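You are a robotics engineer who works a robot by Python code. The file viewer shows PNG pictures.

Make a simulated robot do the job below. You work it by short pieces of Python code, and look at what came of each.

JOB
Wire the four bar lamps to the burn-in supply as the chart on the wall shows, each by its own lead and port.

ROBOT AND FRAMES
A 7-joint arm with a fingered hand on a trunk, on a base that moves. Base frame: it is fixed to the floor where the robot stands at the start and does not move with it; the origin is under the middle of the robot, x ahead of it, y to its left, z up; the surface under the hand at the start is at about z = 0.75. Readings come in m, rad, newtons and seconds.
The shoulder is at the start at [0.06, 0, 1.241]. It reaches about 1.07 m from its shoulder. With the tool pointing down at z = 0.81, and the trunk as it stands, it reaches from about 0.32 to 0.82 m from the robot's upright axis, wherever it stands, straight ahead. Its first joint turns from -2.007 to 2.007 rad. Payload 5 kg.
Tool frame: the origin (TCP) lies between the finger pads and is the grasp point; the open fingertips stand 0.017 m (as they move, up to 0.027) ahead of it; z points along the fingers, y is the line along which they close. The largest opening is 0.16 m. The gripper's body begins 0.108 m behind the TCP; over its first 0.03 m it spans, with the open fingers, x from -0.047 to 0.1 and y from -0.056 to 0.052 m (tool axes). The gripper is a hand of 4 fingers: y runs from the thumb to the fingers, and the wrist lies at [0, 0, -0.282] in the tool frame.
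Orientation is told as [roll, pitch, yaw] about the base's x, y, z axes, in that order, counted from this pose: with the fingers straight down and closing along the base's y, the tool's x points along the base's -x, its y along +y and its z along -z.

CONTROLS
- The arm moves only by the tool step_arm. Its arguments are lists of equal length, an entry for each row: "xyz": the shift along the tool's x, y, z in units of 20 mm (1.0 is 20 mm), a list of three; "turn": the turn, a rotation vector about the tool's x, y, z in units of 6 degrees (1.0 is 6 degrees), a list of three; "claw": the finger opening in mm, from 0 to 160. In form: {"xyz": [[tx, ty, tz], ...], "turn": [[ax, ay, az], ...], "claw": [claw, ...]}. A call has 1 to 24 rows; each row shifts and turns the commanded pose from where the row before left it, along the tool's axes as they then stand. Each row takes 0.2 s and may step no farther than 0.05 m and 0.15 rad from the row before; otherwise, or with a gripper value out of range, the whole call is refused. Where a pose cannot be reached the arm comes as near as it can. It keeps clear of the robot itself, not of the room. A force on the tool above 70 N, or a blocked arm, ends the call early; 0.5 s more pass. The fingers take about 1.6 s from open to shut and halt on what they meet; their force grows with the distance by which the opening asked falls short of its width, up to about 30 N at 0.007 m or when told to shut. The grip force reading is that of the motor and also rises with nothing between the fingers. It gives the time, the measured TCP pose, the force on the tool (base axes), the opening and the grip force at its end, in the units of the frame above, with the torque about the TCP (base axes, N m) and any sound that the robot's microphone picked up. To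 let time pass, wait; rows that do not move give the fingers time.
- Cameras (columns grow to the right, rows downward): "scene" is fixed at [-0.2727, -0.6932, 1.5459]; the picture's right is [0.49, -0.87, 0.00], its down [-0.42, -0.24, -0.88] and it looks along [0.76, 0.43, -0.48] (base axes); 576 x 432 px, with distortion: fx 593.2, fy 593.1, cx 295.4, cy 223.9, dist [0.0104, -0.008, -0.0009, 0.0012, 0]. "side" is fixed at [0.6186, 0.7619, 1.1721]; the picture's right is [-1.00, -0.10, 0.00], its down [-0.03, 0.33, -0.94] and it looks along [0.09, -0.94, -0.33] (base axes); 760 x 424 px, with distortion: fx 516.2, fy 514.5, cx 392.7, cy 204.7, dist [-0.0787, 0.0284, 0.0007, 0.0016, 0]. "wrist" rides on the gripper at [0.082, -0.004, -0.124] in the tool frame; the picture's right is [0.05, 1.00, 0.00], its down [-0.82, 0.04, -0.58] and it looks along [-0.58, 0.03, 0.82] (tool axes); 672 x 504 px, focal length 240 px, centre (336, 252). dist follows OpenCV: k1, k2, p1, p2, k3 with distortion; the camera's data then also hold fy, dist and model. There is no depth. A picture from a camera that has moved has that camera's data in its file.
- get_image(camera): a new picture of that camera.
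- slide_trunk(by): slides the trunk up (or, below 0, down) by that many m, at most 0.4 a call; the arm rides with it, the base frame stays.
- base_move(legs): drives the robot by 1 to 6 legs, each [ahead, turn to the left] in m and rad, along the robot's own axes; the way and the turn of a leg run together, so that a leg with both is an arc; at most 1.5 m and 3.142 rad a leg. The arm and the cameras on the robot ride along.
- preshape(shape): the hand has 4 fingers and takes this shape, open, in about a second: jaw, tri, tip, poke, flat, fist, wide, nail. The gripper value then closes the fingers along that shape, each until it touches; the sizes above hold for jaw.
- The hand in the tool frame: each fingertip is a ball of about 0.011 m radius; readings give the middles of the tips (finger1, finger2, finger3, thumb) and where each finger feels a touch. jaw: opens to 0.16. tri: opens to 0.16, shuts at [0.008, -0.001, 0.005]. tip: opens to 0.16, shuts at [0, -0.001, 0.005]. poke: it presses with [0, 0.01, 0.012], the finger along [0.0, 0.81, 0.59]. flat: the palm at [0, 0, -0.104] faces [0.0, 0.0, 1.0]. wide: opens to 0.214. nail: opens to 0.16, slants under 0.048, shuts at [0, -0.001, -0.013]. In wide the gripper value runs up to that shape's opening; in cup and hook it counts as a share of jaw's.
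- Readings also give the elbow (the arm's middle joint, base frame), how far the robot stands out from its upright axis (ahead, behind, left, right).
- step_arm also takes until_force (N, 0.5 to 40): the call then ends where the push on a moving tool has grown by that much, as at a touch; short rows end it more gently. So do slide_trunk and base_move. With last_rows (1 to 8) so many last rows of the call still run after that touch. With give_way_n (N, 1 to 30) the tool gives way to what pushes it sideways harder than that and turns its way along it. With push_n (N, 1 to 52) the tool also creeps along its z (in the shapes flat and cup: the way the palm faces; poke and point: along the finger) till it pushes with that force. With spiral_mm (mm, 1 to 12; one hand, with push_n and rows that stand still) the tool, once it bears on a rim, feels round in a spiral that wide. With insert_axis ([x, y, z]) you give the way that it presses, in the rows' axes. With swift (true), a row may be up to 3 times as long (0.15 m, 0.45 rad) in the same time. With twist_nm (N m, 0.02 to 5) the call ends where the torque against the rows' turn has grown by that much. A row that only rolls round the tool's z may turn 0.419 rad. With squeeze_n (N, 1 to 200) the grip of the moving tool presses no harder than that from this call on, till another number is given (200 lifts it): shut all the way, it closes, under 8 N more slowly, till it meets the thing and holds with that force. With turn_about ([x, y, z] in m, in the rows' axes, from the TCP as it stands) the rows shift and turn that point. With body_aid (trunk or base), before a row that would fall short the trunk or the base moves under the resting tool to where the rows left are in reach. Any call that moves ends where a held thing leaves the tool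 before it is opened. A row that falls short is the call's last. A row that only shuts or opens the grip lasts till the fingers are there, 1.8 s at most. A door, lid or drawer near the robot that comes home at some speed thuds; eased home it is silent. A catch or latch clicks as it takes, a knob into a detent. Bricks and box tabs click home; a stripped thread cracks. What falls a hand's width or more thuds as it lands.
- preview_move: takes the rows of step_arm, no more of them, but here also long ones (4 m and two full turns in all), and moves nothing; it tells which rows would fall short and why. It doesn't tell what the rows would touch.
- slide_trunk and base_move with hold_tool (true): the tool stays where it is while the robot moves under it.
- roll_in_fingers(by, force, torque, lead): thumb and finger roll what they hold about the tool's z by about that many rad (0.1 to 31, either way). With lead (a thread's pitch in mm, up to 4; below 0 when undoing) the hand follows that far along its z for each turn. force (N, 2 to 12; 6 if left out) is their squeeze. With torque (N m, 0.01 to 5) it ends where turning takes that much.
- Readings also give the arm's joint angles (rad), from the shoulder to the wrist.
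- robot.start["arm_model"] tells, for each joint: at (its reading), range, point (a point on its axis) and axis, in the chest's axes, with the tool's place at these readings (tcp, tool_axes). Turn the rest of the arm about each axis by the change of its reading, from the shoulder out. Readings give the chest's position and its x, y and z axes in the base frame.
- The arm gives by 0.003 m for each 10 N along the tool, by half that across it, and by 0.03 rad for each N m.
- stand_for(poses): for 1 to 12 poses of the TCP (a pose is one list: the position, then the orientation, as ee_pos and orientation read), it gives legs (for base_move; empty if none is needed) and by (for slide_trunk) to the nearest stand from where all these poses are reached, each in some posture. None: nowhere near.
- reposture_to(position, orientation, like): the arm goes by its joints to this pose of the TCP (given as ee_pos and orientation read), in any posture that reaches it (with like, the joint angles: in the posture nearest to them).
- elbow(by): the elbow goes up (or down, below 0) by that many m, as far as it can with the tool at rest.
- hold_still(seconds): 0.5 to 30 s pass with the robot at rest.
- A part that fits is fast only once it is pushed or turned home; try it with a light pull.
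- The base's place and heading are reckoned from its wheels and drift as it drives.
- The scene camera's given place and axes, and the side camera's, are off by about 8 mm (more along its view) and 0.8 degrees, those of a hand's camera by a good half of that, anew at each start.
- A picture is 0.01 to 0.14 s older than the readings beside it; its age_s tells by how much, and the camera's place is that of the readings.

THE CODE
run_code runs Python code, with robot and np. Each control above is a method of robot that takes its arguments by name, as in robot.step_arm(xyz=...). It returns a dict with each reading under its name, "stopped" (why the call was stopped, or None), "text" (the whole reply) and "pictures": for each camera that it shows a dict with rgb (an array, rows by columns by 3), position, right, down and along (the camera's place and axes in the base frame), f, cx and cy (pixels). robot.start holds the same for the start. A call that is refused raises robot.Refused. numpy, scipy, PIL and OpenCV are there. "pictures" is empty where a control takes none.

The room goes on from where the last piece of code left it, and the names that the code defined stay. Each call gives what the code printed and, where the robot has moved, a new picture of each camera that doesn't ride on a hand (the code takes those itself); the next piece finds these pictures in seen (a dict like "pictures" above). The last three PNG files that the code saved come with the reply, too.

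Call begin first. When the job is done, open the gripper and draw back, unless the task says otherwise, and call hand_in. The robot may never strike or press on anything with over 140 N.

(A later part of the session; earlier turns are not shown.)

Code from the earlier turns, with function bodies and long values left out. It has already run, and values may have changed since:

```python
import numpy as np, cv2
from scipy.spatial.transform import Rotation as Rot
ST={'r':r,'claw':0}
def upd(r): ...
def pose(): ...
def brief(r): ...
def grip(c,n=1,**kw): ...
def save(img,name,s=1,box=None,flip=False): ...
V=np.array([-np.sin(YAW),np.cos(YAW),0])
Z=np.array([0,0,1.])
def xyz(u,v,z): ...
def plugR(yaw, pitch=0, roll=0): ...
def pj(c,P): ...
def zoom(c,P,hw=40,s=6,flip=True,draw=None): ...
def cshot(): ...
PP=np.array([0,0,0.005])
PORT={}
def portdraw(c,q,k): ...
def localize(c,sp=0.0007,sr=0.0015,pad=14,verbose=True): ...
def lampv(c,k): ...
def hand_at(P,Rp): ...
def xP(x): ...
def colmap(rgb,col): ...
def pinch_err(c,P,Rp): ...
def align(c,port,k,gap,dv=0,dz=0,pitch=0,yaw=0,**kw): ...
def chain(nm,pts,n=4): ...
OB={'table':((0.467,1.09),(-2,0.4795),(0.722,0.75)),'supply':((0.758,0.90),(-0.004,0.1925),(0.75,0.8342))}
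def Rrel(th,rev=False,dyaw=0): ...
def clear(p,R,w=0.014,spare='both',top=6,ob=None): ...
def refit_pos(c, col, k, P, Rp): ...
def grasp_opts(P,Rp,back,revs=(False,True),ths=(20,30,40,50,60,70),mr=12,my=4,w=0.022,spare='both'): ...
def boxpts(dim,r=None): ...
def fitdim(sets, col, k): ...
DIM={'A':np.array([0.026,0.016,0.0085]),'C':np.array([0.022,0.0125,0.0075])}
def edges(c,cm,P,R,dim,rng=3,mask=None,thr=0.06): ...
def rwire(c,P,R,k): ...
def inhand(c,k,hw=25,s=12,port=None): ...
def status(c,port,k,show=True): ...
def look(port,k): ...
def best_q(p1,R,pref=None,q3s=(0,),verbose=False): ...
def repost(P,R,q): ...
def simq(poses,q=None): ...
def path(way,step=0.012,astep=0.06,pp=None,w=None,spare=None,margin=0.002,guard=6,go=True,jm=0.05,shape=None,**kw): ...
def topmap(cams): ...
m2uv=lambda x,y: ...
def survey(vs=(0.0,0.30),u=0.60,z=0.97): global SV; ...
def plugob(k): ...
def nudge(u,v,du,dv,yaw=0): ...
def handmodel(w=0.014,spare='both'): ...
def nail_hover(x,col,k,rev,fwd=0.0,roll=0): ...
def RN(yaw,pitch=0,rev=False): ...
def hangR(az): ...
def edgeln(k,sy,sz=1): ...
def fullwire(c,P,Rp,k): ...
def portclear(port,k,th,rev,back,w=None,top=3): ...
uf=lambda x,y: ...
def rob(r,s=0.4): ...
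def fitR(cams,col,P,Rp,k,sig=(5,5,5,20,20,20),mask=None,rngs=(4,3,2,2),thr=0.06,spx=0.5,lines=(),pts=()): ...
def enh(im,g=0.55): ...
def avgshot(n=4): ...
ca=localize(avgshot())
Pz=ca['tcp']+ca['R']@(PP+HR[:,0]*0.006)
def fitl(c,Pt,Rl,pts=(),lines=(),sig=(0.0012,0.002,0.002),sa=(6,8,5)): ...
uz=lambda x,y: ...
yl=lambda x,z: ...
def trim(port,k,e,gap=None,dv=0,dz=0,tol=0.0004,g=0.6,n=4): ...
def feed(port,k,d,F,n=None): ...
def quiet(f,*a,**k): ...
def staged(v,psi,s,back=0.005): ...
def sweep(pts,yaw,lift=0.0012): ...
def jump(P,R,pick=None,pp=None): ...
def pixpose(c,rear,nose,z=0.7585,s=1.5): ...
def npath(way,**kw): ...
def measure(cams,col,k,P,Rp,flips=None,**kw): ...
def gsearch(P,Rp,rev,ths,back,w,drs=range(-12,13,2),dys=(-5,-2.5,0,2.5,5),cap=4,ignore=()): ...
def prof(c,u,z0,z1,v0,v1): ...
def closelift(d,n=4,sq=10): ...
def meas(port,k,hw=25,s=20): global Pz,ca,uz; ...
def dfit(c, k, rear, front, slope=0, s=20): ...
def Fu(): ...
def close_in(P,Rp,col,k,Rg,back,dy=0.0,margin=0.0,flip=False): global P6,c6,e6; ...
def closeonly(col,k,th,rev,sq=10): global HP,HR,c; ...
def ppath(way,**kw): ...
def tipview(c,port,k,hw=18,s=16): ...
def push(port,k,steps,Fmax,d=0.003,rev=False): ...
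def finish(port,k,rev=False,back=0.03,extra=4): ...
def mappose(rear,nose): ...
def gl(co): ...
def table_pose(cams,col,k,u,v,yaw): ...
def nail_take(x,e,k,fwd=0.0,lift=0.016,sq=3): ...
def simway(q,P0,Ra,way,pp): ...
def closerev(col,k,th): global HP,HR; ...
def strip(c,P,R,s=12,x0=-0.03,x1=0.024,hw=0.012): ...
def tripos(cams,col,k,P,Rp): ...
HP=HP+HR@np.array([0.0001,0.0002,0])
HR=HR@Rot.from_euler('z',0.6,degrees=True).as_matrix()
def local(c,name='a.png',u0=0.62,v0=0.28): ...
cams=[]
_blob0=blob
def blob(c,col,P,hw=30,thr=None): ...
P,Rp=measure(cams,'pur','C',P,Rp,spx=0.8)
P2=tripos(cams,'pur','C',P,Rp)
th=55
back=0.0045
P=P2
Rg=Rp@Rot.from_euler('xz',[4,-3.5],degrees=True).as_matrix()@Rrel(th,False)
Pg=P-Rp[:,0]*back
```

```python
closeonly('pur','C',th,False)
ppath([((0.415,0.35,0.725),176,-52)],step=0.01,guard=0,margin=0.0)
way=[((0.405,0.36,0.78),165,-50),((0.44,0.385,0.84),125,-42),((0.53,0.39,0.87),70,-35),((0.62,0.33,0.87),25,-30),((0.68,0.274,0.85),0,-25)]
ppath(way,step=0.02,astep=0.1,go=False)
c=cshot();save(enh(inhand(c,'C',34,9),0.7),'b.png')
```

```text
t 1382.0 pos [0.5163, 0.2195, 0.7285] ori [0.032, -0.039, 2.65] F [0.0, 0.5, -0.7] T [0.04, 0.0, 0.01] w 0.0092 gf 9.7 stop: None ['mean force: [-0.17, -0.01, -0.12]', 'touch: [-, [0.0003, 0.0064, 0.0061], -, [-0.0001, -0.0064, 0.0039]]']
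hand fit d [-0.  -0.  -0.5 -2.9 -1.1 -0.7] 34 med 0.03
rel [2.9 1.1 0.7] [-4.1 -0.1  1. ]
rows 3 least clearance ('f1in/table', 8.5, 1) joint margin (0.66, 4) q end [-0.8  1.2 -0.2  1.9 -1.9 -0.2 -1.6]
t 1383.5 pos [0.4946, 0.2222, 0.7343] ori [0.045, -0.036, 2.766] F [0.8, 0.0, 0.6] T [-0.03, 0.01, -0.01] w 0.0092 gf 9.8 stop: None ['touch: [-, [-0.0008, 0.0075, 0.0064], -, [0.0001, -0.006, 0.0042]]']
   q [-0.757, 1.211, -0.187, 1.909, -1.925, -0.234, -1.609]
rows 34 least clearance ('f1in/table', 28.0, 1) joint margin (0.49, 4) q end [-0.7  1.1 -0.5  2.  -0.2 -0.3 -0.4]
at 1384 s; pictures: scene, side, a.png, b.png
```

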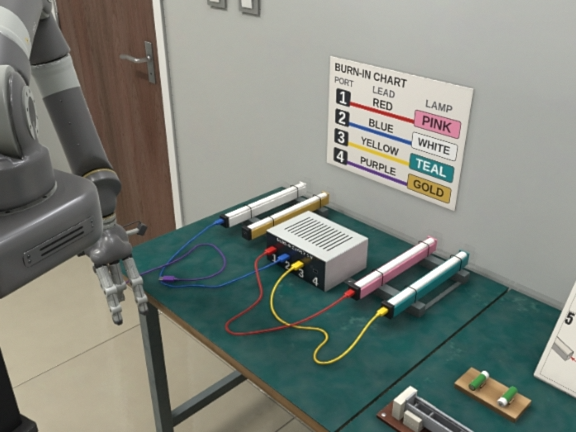

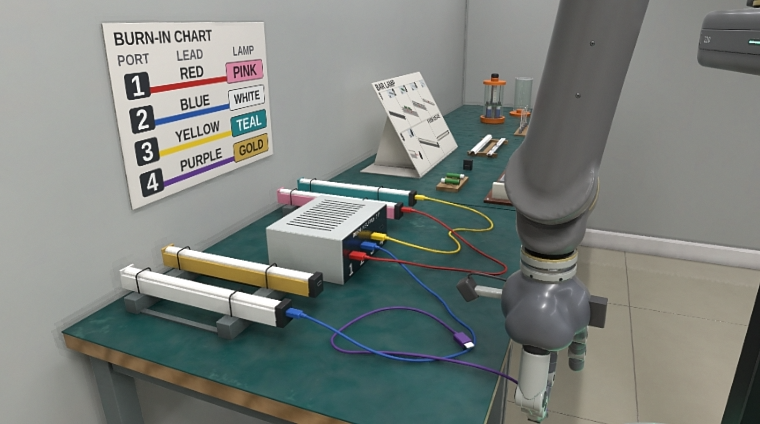

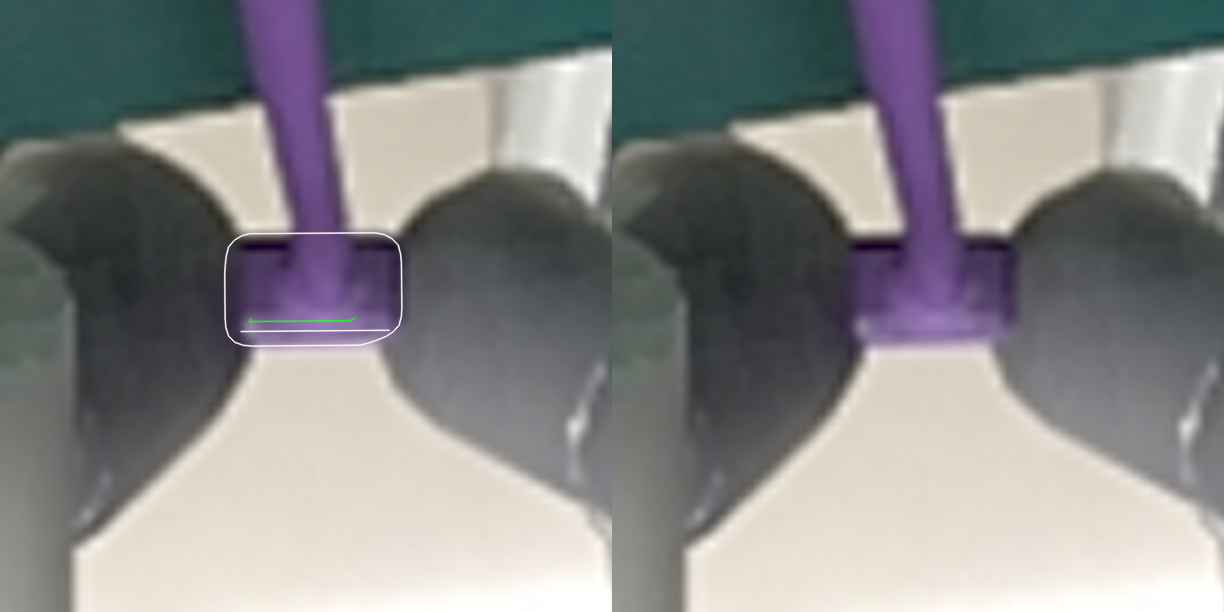

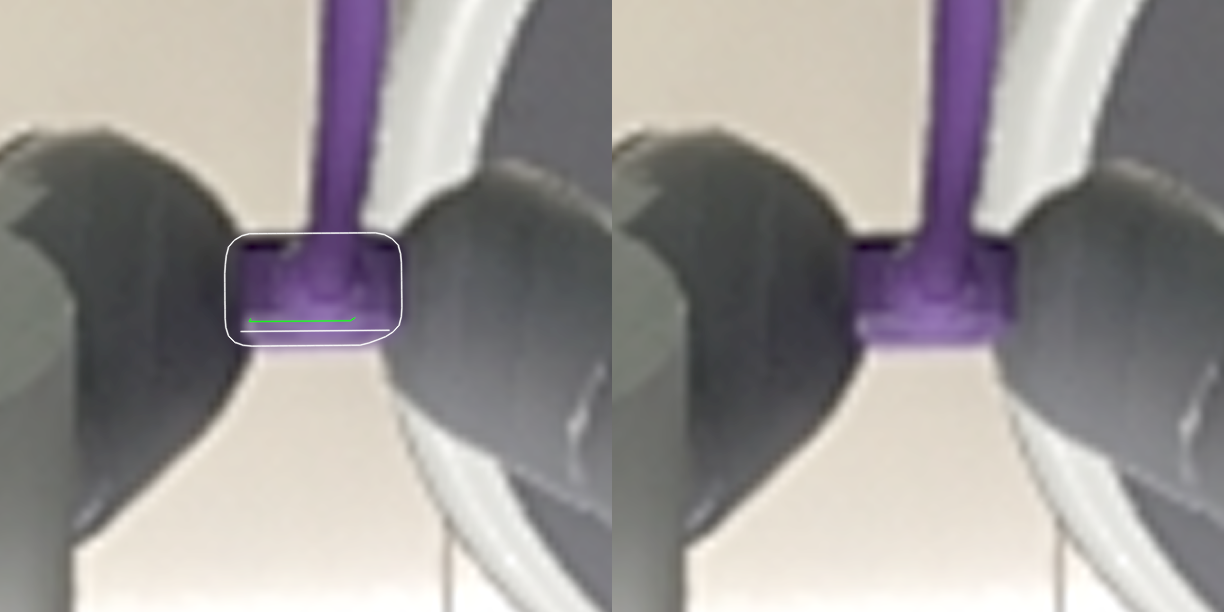

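```python
way=[((0.405,0.36,0.78),165,-50),((0.43,0.385,0.85),125,-42),((0.51,0.37,0.89),70,-35),((0.60,0.31,0.89),25,-30),((0.68,0.274,0.87),0,-25)]
ppath(way,step=0.02,astep=0.1,guard=0)
c=cshot();save(enh(inhand(c,'C',34,9),0.7),'b.png');save(c['rgb'],'w.png',1.5)
```

```text
rows 34 least clearance ('f1in/table', 27.7, 1) joint margin (0.38, 4) q end [-0.7  1.  -0.5  2.  -0.2 -0.3 -0.4]
t 1392.0 pos [0.7244, 0.0847, 0.8771] ori [0.051, -0.509, -0.301] F [0.2, 0.4, 0.0] T [-0.02, 0.03, 0.0] w 0.0083 gf 10.3 stop: None ['touch: [-, [0.0, 0.0065, 0.0057], -, [-0.0002, -0.0062, 0.0045]]']
   q [-0.663, 1.025, -0.457, 1.997, -0.213, -0.293, -0.422]
at 1393 s; pictures: scene, side, b.png, w.png
```

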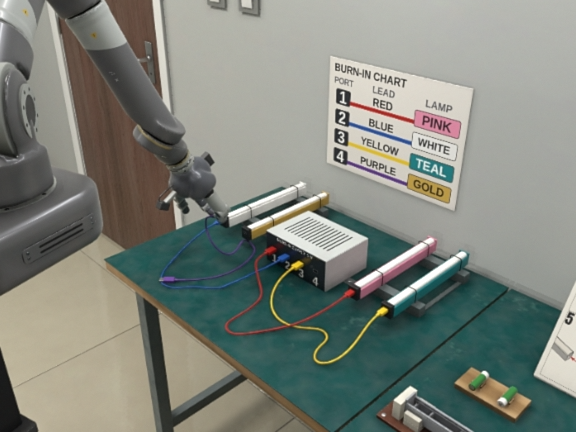

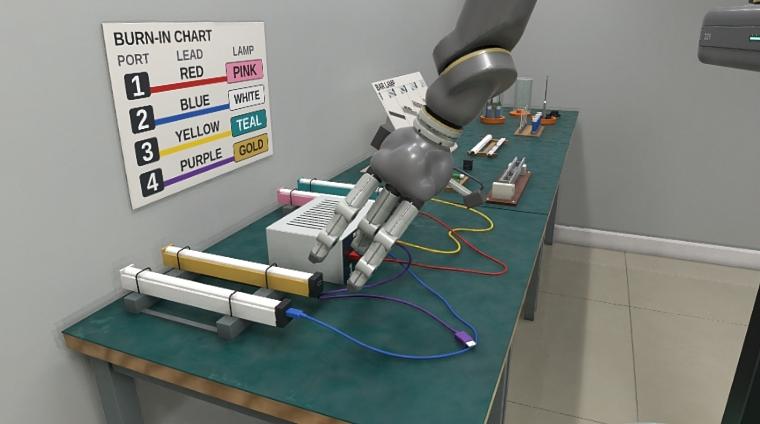

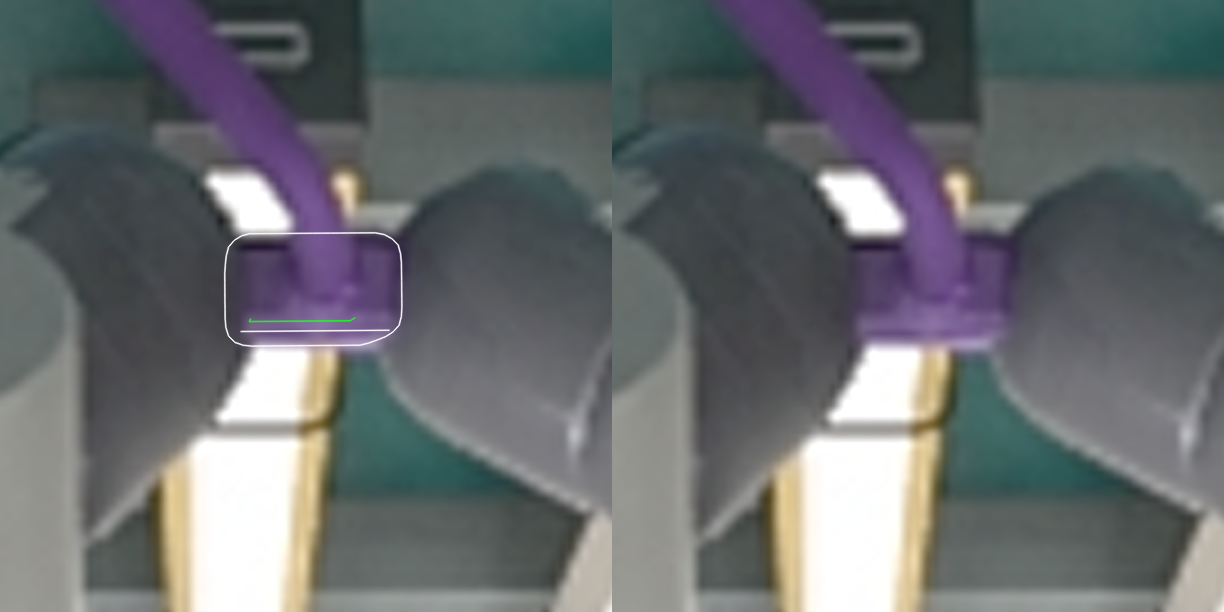

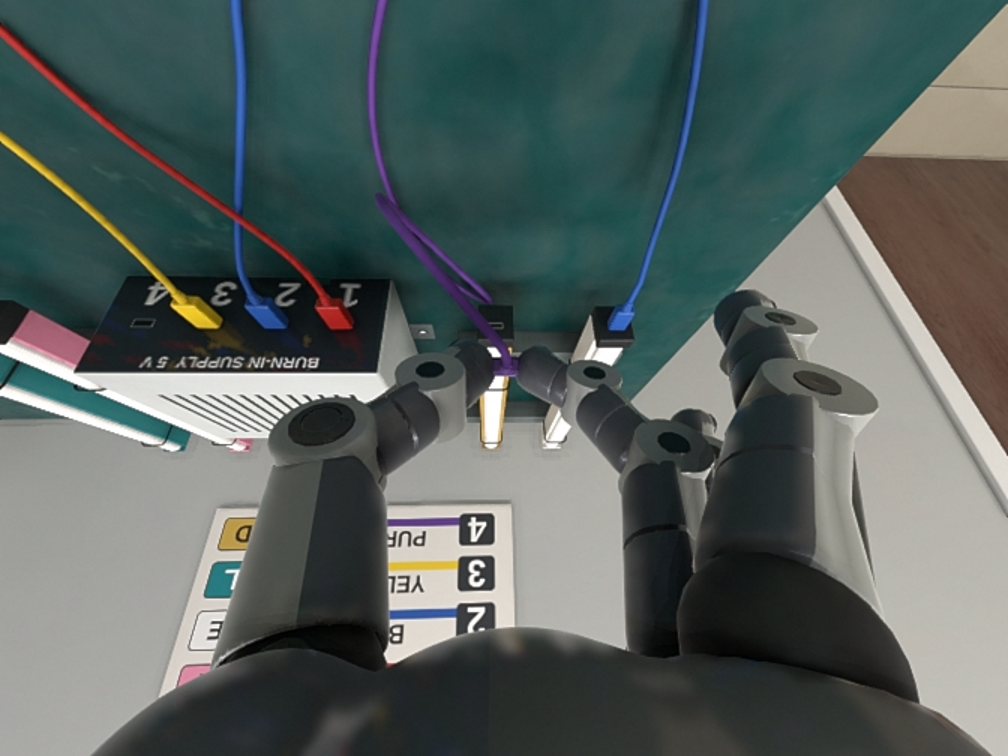

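```python
way=[((0.60,0.22,0.93),-15,-32),((0.55,0.08,0.93),-60,-35),((0.56,-0.08,0.88),-70,-32)]
ppath(way,step=0.02,astep=0.1,guard=0)
c=cshot();save(enh(inhand(c,'C',34,9),0.7),'b.png')
```

```text
rows 23 least clearance ('f1in/blue_l2', 75.7, 1) joint margin (0.23, 4) q end [-0.1  0.9 -0.5  2.3  0.  -0.1 -0.1]
t 1397.6 pos [0.515, -0.2213, 0.8879] ori [0.052, -0.38, -1.534] F [-0.6, -0.5, -1.1] T [0.03, -0.02, 0.04] w 0.0082 gf 10.1 stop: None ['touch: [-, [-0.0001, 0.0072, 0.0056], -, [0.0005, -0.0058, 0.0055]]']
   q [-0.14, 0.911, -0.468, 2.272, 0.017, -0.124, -0.138]
at 1398 s; pictures: scene, side, b.png
```

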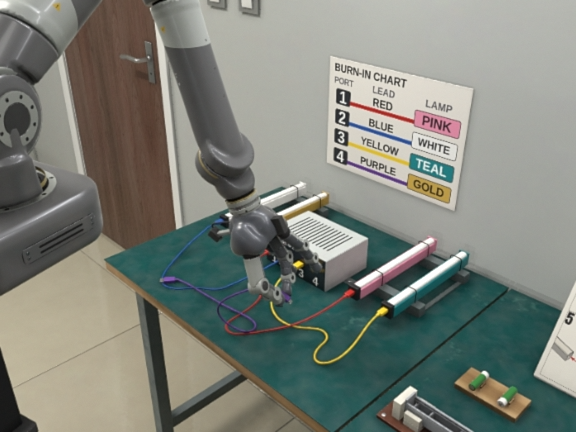

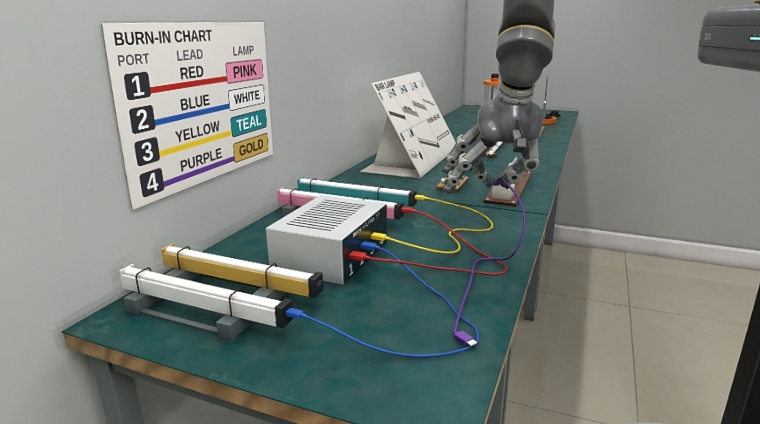

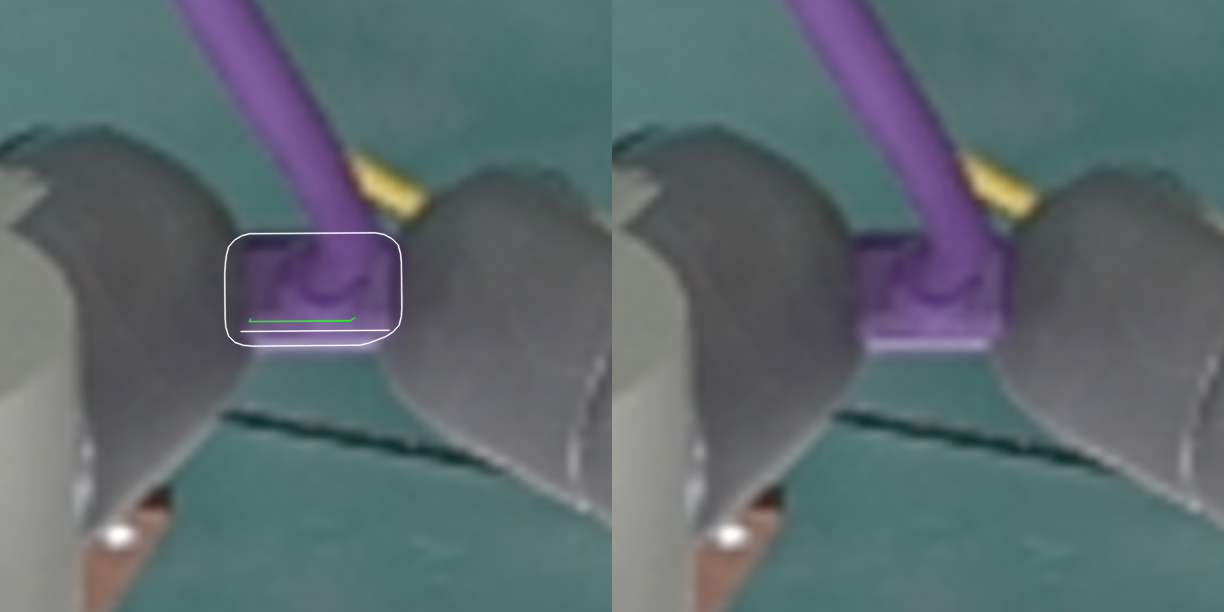

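```python
way=[((0.63,-0.05,0.90),0,-30),((0.66,0.08,0.91),50,-30),((0.66,0.20,0.90),40,-30),((0.67,0.27,0.88),5,-25)]
ppath(way,step=0.02,astep=0.1,guard=0)
c=cshot();save(c['rgb'],'w.png',1.5)
```

```text
rows 36 least clearance ('f1in/blue_l2', 77.0, 36) joint margin (0.24, 4) q end [-0.6  1.  -0.4  2.1 -0.2 -0.4 -0.5]
t 1406.3 pos [0.7128, 0.0821, 0.8865] ori [0.056, -0.499, -0.215] F [0.1, 0.3, 0.1] T [0.0, -0.01, -0.02] w 0.0082 gf 10.0 stop: None ['touch: [-, [0.0, 0.007, 0.0058], -, [-0.0001, -0.0055, 0.0058]]']
   q [-0.609, 0.974, -0.421, 2.051, -0.229, -0.349, -0.517]
at 1407 s; pictures: scene, side, w.png
```

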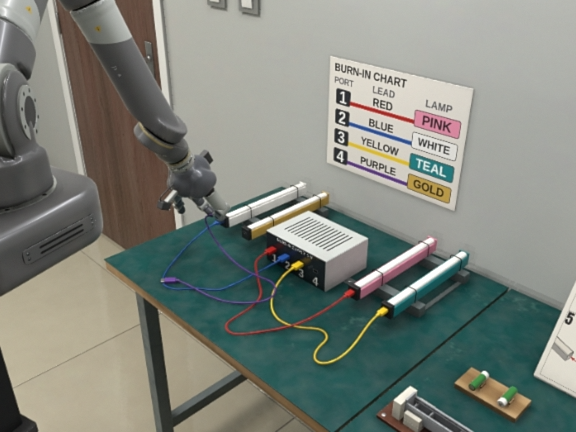

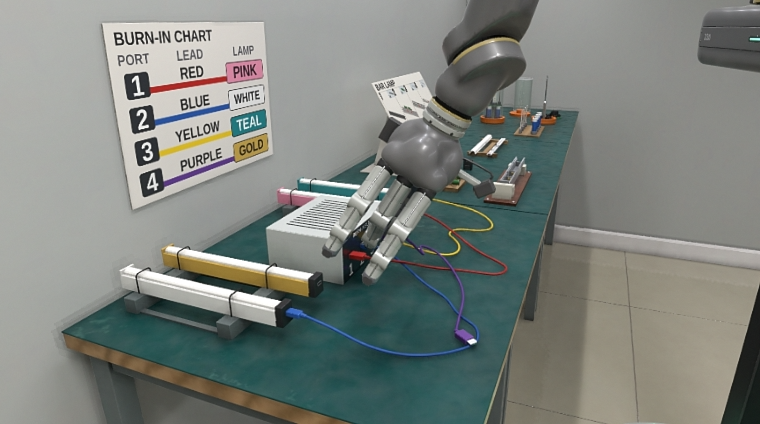

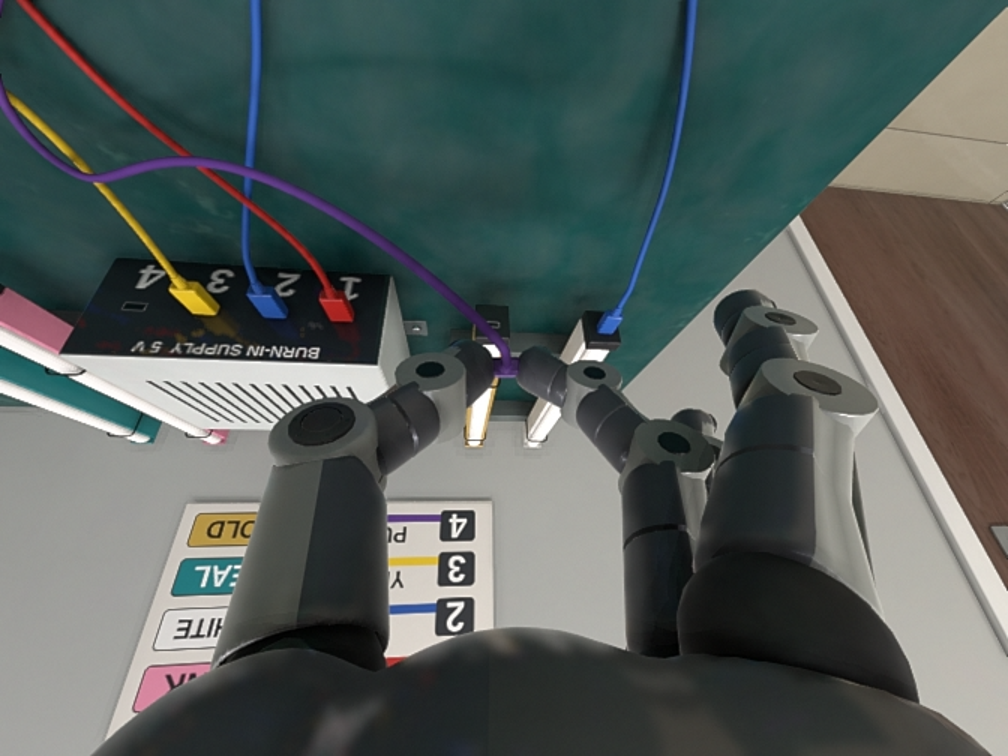

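```python
r=upd(robot.slide_trunk(by=-0.15,hold_tool=True));print(r['joint angles'],r['fingertips'])
for u_ in (0.70,0.715,0.73,0.747):
    R_=plugR(0)@HR.T;print(u_,clear(xyz(u_,0.2744,0.7954)-R_@HP,R_,0.009,'both',5))
ppath([((0.69,0.2744,0.83),0,-8),((0.705,0.2744,0.803),0,0)],step=0.012,astep=0.06,guard=3,margin=-0.01)
r=grip(0,3,squeeze_n=20);brief(r);print(r['fingertips'])
meas('gold','C')
```

```text
[-0.538, 0.56, -0.356, 2.149, -0.291, -0.014, -0.785] [[0.0305, 0.0943, 0.0045], [-0.0001, 0.0148, 0.0059], [-0.0288, 0.094, 0.0042], [-0.0002, -0.0161, 0.0037]]
0.7 [('f1in/blue_l2', -15.7), ('f1open/blue_l2', 2.4), ('f1in/blue_l1', 2.9), ('f1in/table', 16.0), ('f3in/blue_l1', 17.4)]
0.715 [('f1in/blue_l2', -12.7), ('f1in/blue_l1', -7.0), ('f1open/blue_l2', 2.1), ('f1open/blue_l1', 15.8), ('f1in/table', 16.0)]
0.73 [('f1in/blue_l1', -12.7), ('f1in/blue_l2', -8.5), ('f1open/blue_l2', 2.1), ('f1open/blue_l1', 3.8), ('f3in/white_cap', 12.1)]
0.747 [('f1in/blue_l1', -12.7), ('f1open/blue_l1', -5.1), ('fnail/gold_cap', 1.0), ('fnail/gold', 1.3), ('f1open/blue_l2', 2.3)]
rows 9 least clearance ('f1in/blue_l2', -12.4, 9) joint margin (0.36, 4) q end [-1.   1.1 -0.7  2.2  0.5 -0.7 -0.5]
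Traceback (most recent call last):
  File "code242", line 4, in <module>
    ppath([((0.69,0.2744,0.83),0,-8),((0.705,0.2744,0.803),0,0)],step=0.012,astep=0.06,guard=3,margin=-0.01)
    ~~~~~^^^^^^^^^^^^^^^^^^^^^^^^^^^^^^^^^^^^^^^^^^^^^^^^^^^^^^^^^^^^^^^^^^^^^^^^^^^^^^^^^^^^^^^^^^^^^^^^^^^
  File "code154", line 3, in ppath
    def ppath(way,**kw): return path([(xyz(*w[0]),plugR(w[1],w[2] if len(w)>2 else 0)@HR.T) for w in way],pp=HP,**kw)
                                ~~~~^^^^^^^^^^^^^^^^^^^^^^^^^^^^^^^^^^^^^^^^^^^^^^^^^^^^^^^^^^^^^^^^^^^^^^^^^^^^^^^^^
  File "code71", line 43, in path
    if worst[1]<min(margin*1000,c0-0.5): raise RuntimeError('path too close: %s'%(worst,))
                                         ^^^^^^^^^^^^^^^^^^^^^^^^^^^^^^^^^^^^^^^^^^^^^^^^^
RuntimeError: path too close: ('f1in/blue_l2', -12.4, 9)
at 1410 s; pictures: scene, side
```

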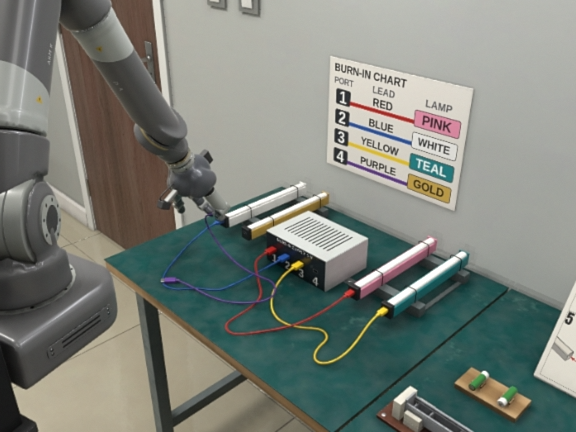

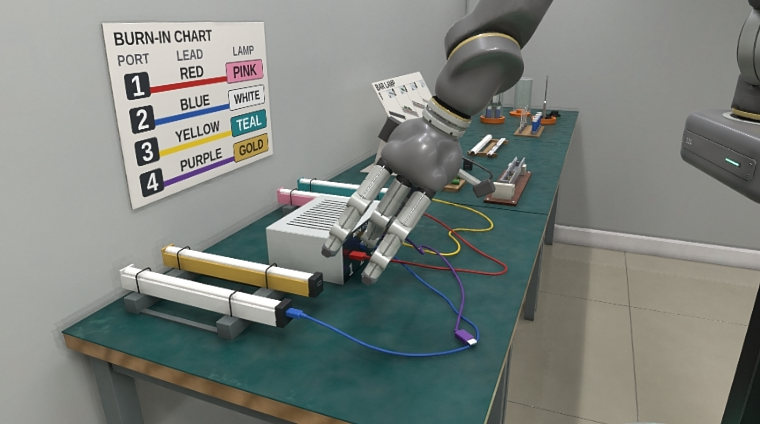

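```python
OBL={k_:OB.pop(k_) for k_ in ('blue_l1','blue_l2')}
ppath([((0.685,0.297,0.83),0,-8),((0.695,0.297,0.798),0,0),((0.70,0.2744,0.798),0,0),((0.715,0.2744,0.798),0,0)],step=0.01,astep=0.06,guard=3)
r=grip(0,3,squeeze_n=20);brief(r);print(r['fingertips'])
meas('gold','C')
save(ca['rgb'],'w.png',2,box=(200,120,620,380))
```

```text
rows 15 least clearance ('f1in/table', 18.6, 10) joint margin (0.38, 4) q end [-1.   1.2 -0.7  2.1  0.4 -0.7 -0.5]
t 1415.5 pos [0.7537, 0.0737, 0.802] ori [0.087, -0.941, -0.326] F [-0.3, -0.6, -0.1] T [0.01, 0.0, 0.04] w 0.0082 gf 10.3 stop: None ['touch: [-, [-0.0003, 0.0063, 0.0061], -, [0.0002, -0.0062, 0.0042]]']
   q [-1.028, 1.175, -0.738, 2.14, 0.428, -0.689, -0.476]
t 1416.1 pos [0.7537, 0.0738, 0.8019] ori [0.087, -0.943, -0.328] F [0.6, 0.5, 0.6] T [-0.03, 0.01, -0.01] w 0.0089 gf 20.0 stop: None ['mean force: [-0.08, 0.06, 0.08]', 'touch: [-, [0.0003, 0.0078, 0.0047], -, [-0.0005, -0.0045, 0.0039]]']
[[0.0303, 0.0953, 0.0043], [-0.0001, 0.0148, 0.0059], [-0.0295, 0.0963, 0.004], [0.0007, -0.0154, 0.0039]]
loc ['d1', 'd2', 'd4', 't', 't', 't', 't', 't', 'ch', 'ch', 'ch', 'ch'] shift uvz [0.79 0.41 0.93] rms px 0.15
tip-port mm [-26.28  -0.47   3.36] yaw,pitch(down+),roll [ 0.3 -0.2  0.1]
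at 1418 s; pictures: scene, side, a.png, w.png
```

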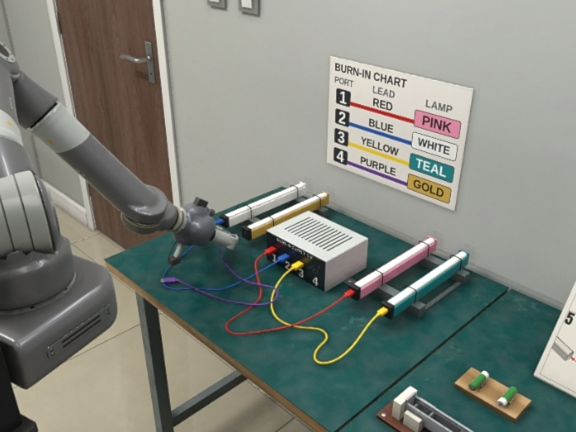

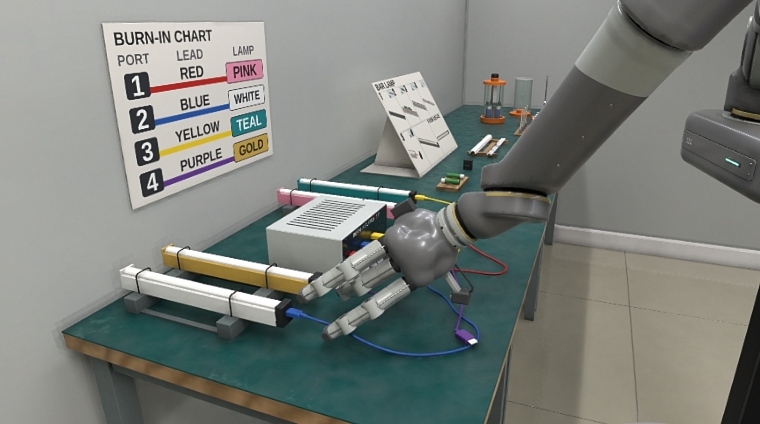

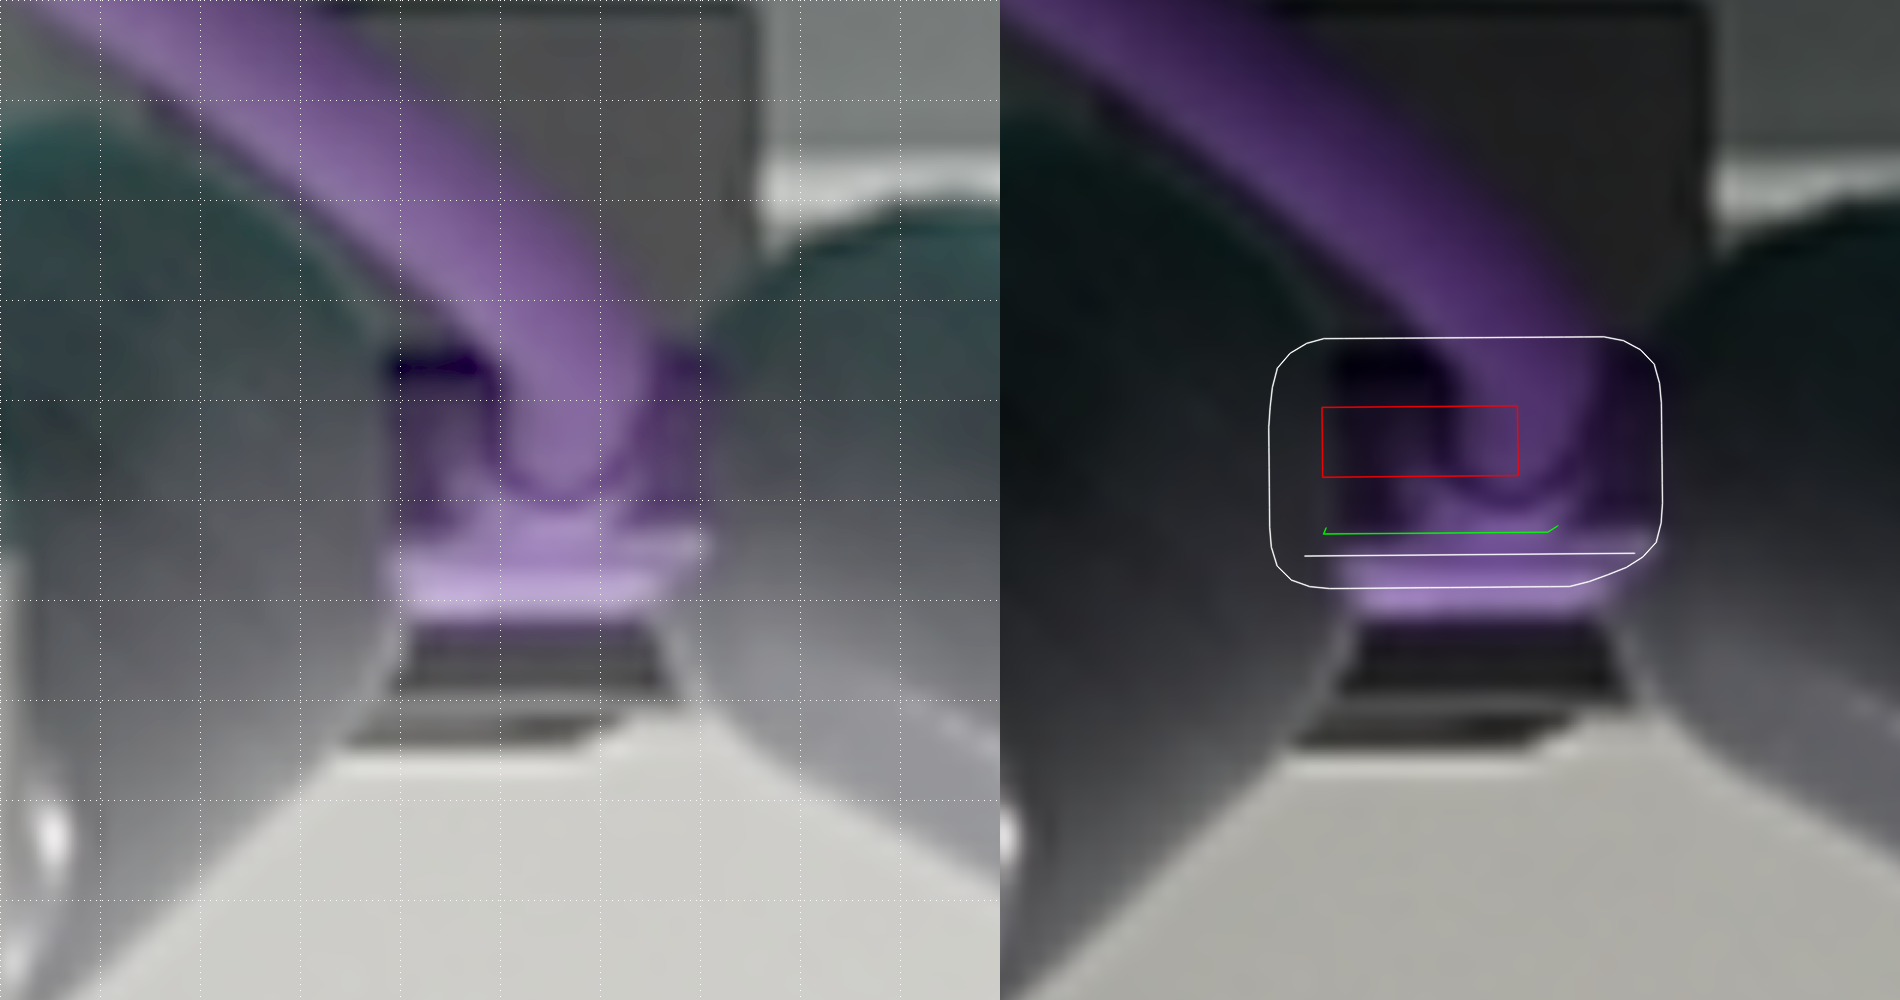

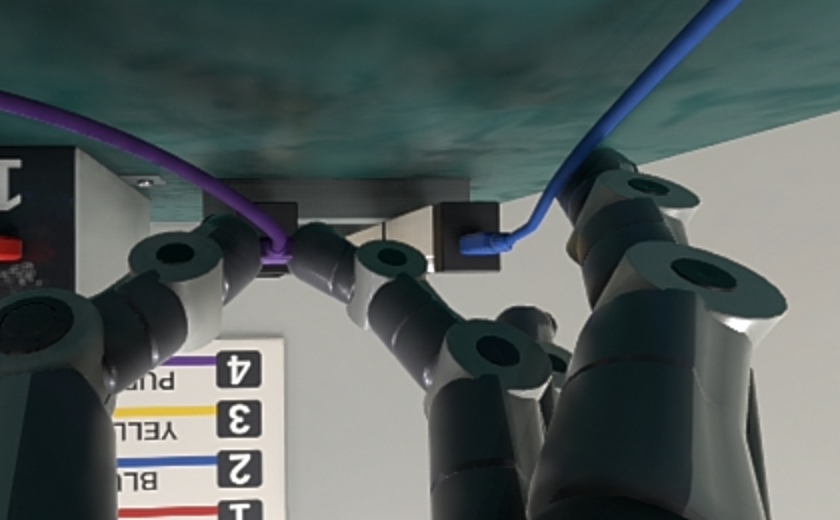

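```python
def zp(m,c_=None,hw=25,s=20):
    c_=c_ or ca;q=pj(c_,c_['tcp']+(HP+np.atleast_2d(m)@HR.T)@c_['R'].T);return ((q-pj(c_,Pz)[0])*s+hw*s).round()
print(zp([[-0.011,0,0],[-0.020,0,0],[-0.011,0,-0.00375],[-0.011,0,0.00375],[0.011,0,0.00375],[0.017,0,0]]))
HP0,HR0=HP.copy(),HR.copy()
HP,HR=dfit(ca,'C',(30,14),(24,26))
print(zp([[-0.011,0,0],[-0.020,0,0],[-0.011,0,-0.00375],[-0.011,0,0.00375],[0.011,0,0.00375],[0.017,0,0]]))
print('rel',Rot.from_matrix(HR.T@Rrel(th,False).T).as_euler('xyz',degrees=True).round(1),(HR.T@(PP-HP)*1000).round(1))
def rearview(c_,port,k,hw=25,s=18):
    Pw=c_['tcp']+c_['R']@HP;Rw=c_['R']@HR;a=np.linspace(0,2*np.pi,24)
    ring=[(pj(c_,Pw+np.c_[0*a+x_,r_*np.cos(a),r_*np.sin(a)]@Rw.T),(255,255,0),True) for x_,r_ in ((-DIM[k][0]/2-0.009,0.0021),)]
    im=enh(zoom(c_,Pw,hw,s,flip=False));c2=dict(c_,rgb=enh(c_['rgb'],0.55))
    return np.hstack([im,zoom(c2,Pw,hw,s,flip=False,draw=rwire(c_,Pw,Rw,k)+ring+portdraw(c_,PORT[port],k))])
save(rearview(ca,'gold','C'),'a.png')
```

```text
[[519. 451.]
 [533. 435.]
 [518. 333.]
 [520. 570.]
 [492. 588.]
 [485. 493.]]
d [-0.   0.9  0.7] [-0.  -1.3 -0.2] res [ 0. -0. -0.  0. -0. -0. -0. -0.]
[[549. 465.]
 [566. 443.]
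 [548. 347.]
 [550. 584.]
 [516. 614.]
 [507. 521.]]
rel [2.9 2.4 1. ] [-4.1 -1.   0.4]
at 1418 s; pictures: a.png
```

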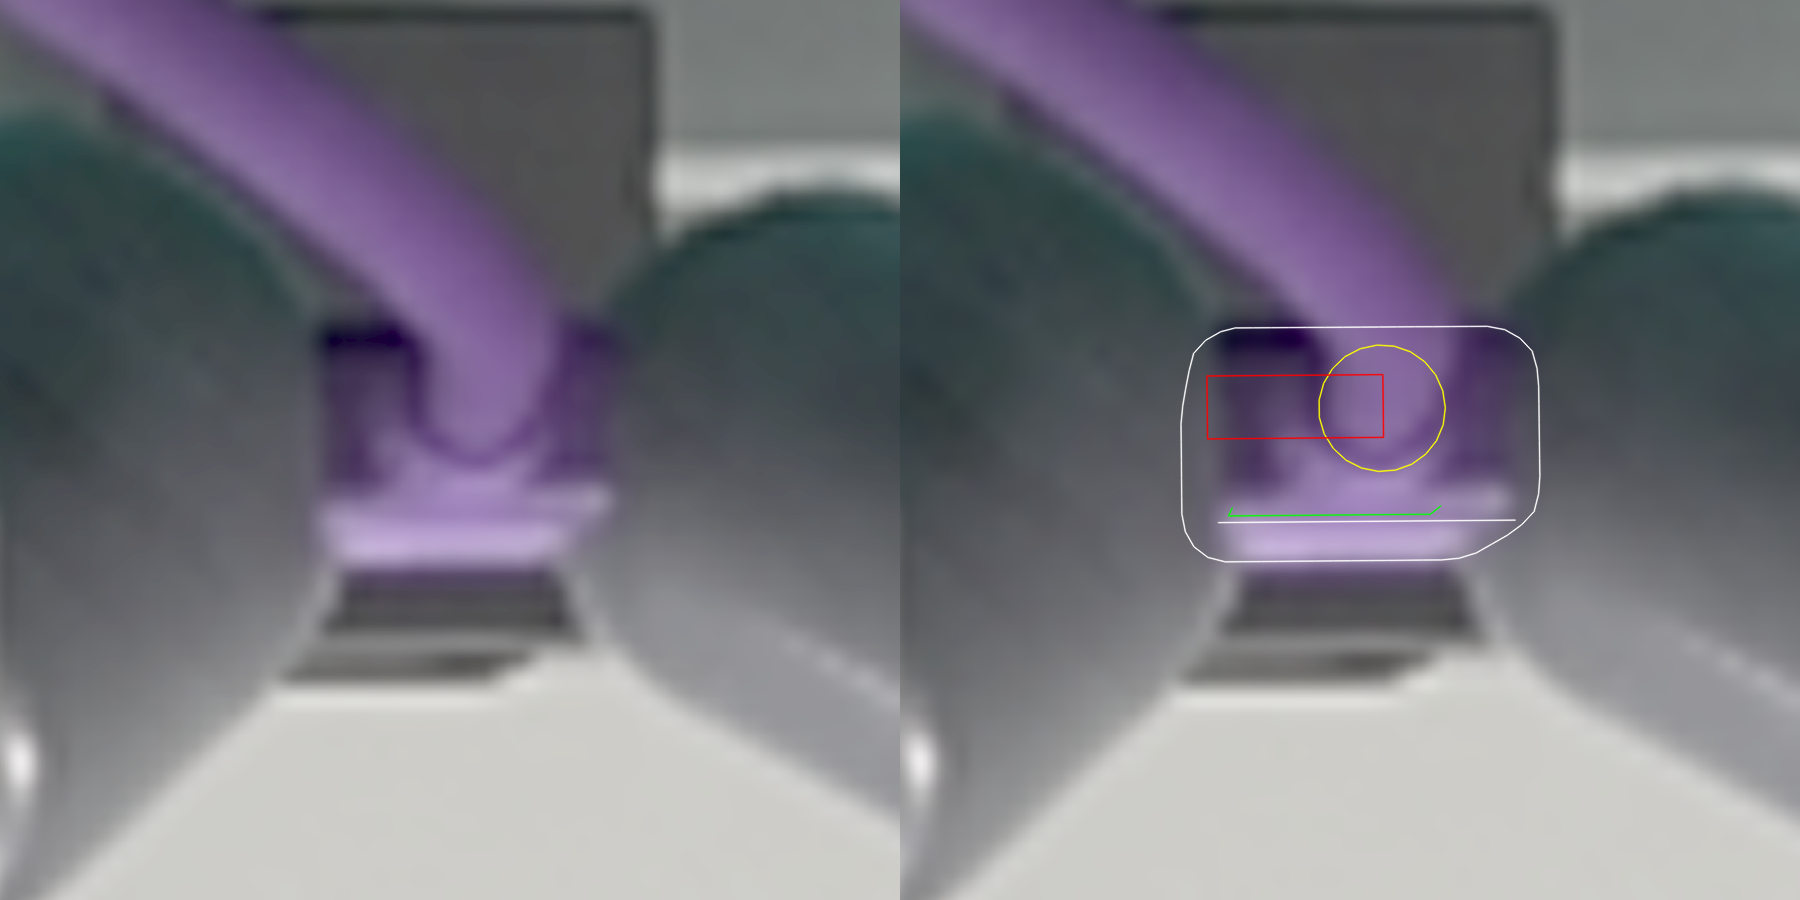

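```python
c=localize(cshot())
r=align(c,'gold','C',0.009,until_force=3,pad=2)
c,e=look('gold','C')
c,e=trim('gold','C',e,gap=0.0025,tol=0.0008,g=0.6,n=3)
c,e=trim('gold','C',e,gap=None,tol=0.0003,g=0.3,n=8)
p,R=pose();print(clear(p,R,0.009,'both'),ST['r']['fingertips'])
q=PORT['gold'];cap=[(pj(c,np.array([q+V*a*0.0128+Z*(b-0.7954) for a,b in((1,0.778),(1,0.808),(-1,0.808),(-1,0.778))])),(0,255,255),True)]
save(zoom(dict(c,rgb=enh(c['rgb'],0.55)),q,45,9,flip=False,draw=cap+portdraw(c,q,'C')),'b.png')
save(rearview(c,'gold','C'),'a.png')
```

```text
loc ['d1', 'd2', 'd4', 't', 't', 't', 't', 't', 'ch', 'ch', 'ch', 'ch'] shift uvz [0.79 0.4  0.94] rms px 0.15
tip-port mm [-26.29   0.36   4.45] yaw,pitch(down+),roll [ 0.  -1.5  0.1]
t 1419.5 pos [0.7702, 0.0683, 0.798] ori [0.082, -0.919, -0.322] F [0.5, 0.6, -1.1] T [-0.03, 0.02, 0.04] w 0.0089 gf 20.3 stop: None ['mean force: [-0.26, 0.03, -0.09]', 'touch: [-, [0.0004, 0.0074, 0.005], -, [0.0, -0.0046, 0.0036]]']
loc ['d1', 'd2', 't', 't', 't', 't', 't', 'ch', 'ch', 'ch', 'ch', 'ch'] shift uvz [ 0.38 -0.59  0.66] rms px 0.08
tip-port mm [-9.59  0.26 -0.09] yaw,pitch(down+),roll [ 0.1 -0.  -0. ]
   F uvz [-0.5  0.2 -0.1] ['touch: [-, [-0.0008, 0.0078, 0.005], -, [-0.0002, -0.0047, 0.0045]]'] 0.0089 19.7
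tip-port mm [-5.55 -0.16 -0.47] yaw,pitch(down+),roll [ 0.1 -0.1 -0. ]
tip-port mm [-4.32 -0.01 -0.71] yaw,pitch(down+),roll [ 0.1 -0.1 -0. ]
tip-port mm [-3.09  0.26  0.27] yaw,pitch(down+),roll [ 0.2 -0.  -0. ]
loc ['d1', 'd2', 't', 't', 't', 't', 't', 'ch', 'ch', 'ch', 'ch', 'ch'] shift uvz [ 1.52 -0.21  0.21] rms px 0.1
tip-port mm [-3.08  0.22  0.27] yaw,pitch(down+),roll [ 0.2 -0.1 -0. ]
   F uvz [-0.9 -0.1 -0.2] ['touch: [-, [0.0007, 0.0078, 0.0052], -, [-0.0002, -0.0056, 0.0041]]'] 0.0089 20.6
loc ['d1', 'd2', 't', 't', 't', 't', 't', 'ch', 'ch', 'ch', 'ch', 'ch'] shift uvz [ 1.51 -0.18  0.2 ] rms px 0.1
tip-port mm [-3.08  0.25  0.26] yaw,pitch(down+),roll [ 0.2 -0.1 -0. ]
   F uvz [-0.8 -0.   0. ] ['touch: [-, [0.0005, 0.0075, 0.0046], -, [-0.0002, -0.0046, 0.0043]]'] 0.0089 20.5
[('f3in/white_cap', 7.4), ('f3in/white_top', 7.5), ('f1in/white_boot', 9.5), ('f3in/white', 11.0), ('fnail/gold_cap', 11.6), ('fnail/gold', 11.6)] [[0.0303, 0.0953, 0.0043], [-0.0001, 0.0148, 0.0059], [-0.0296, 0.0941, 0.0047], [0.0007, -0.0154, 0.0039]]
at 1426 s; pictures: scene, side, b.png, a.png
```

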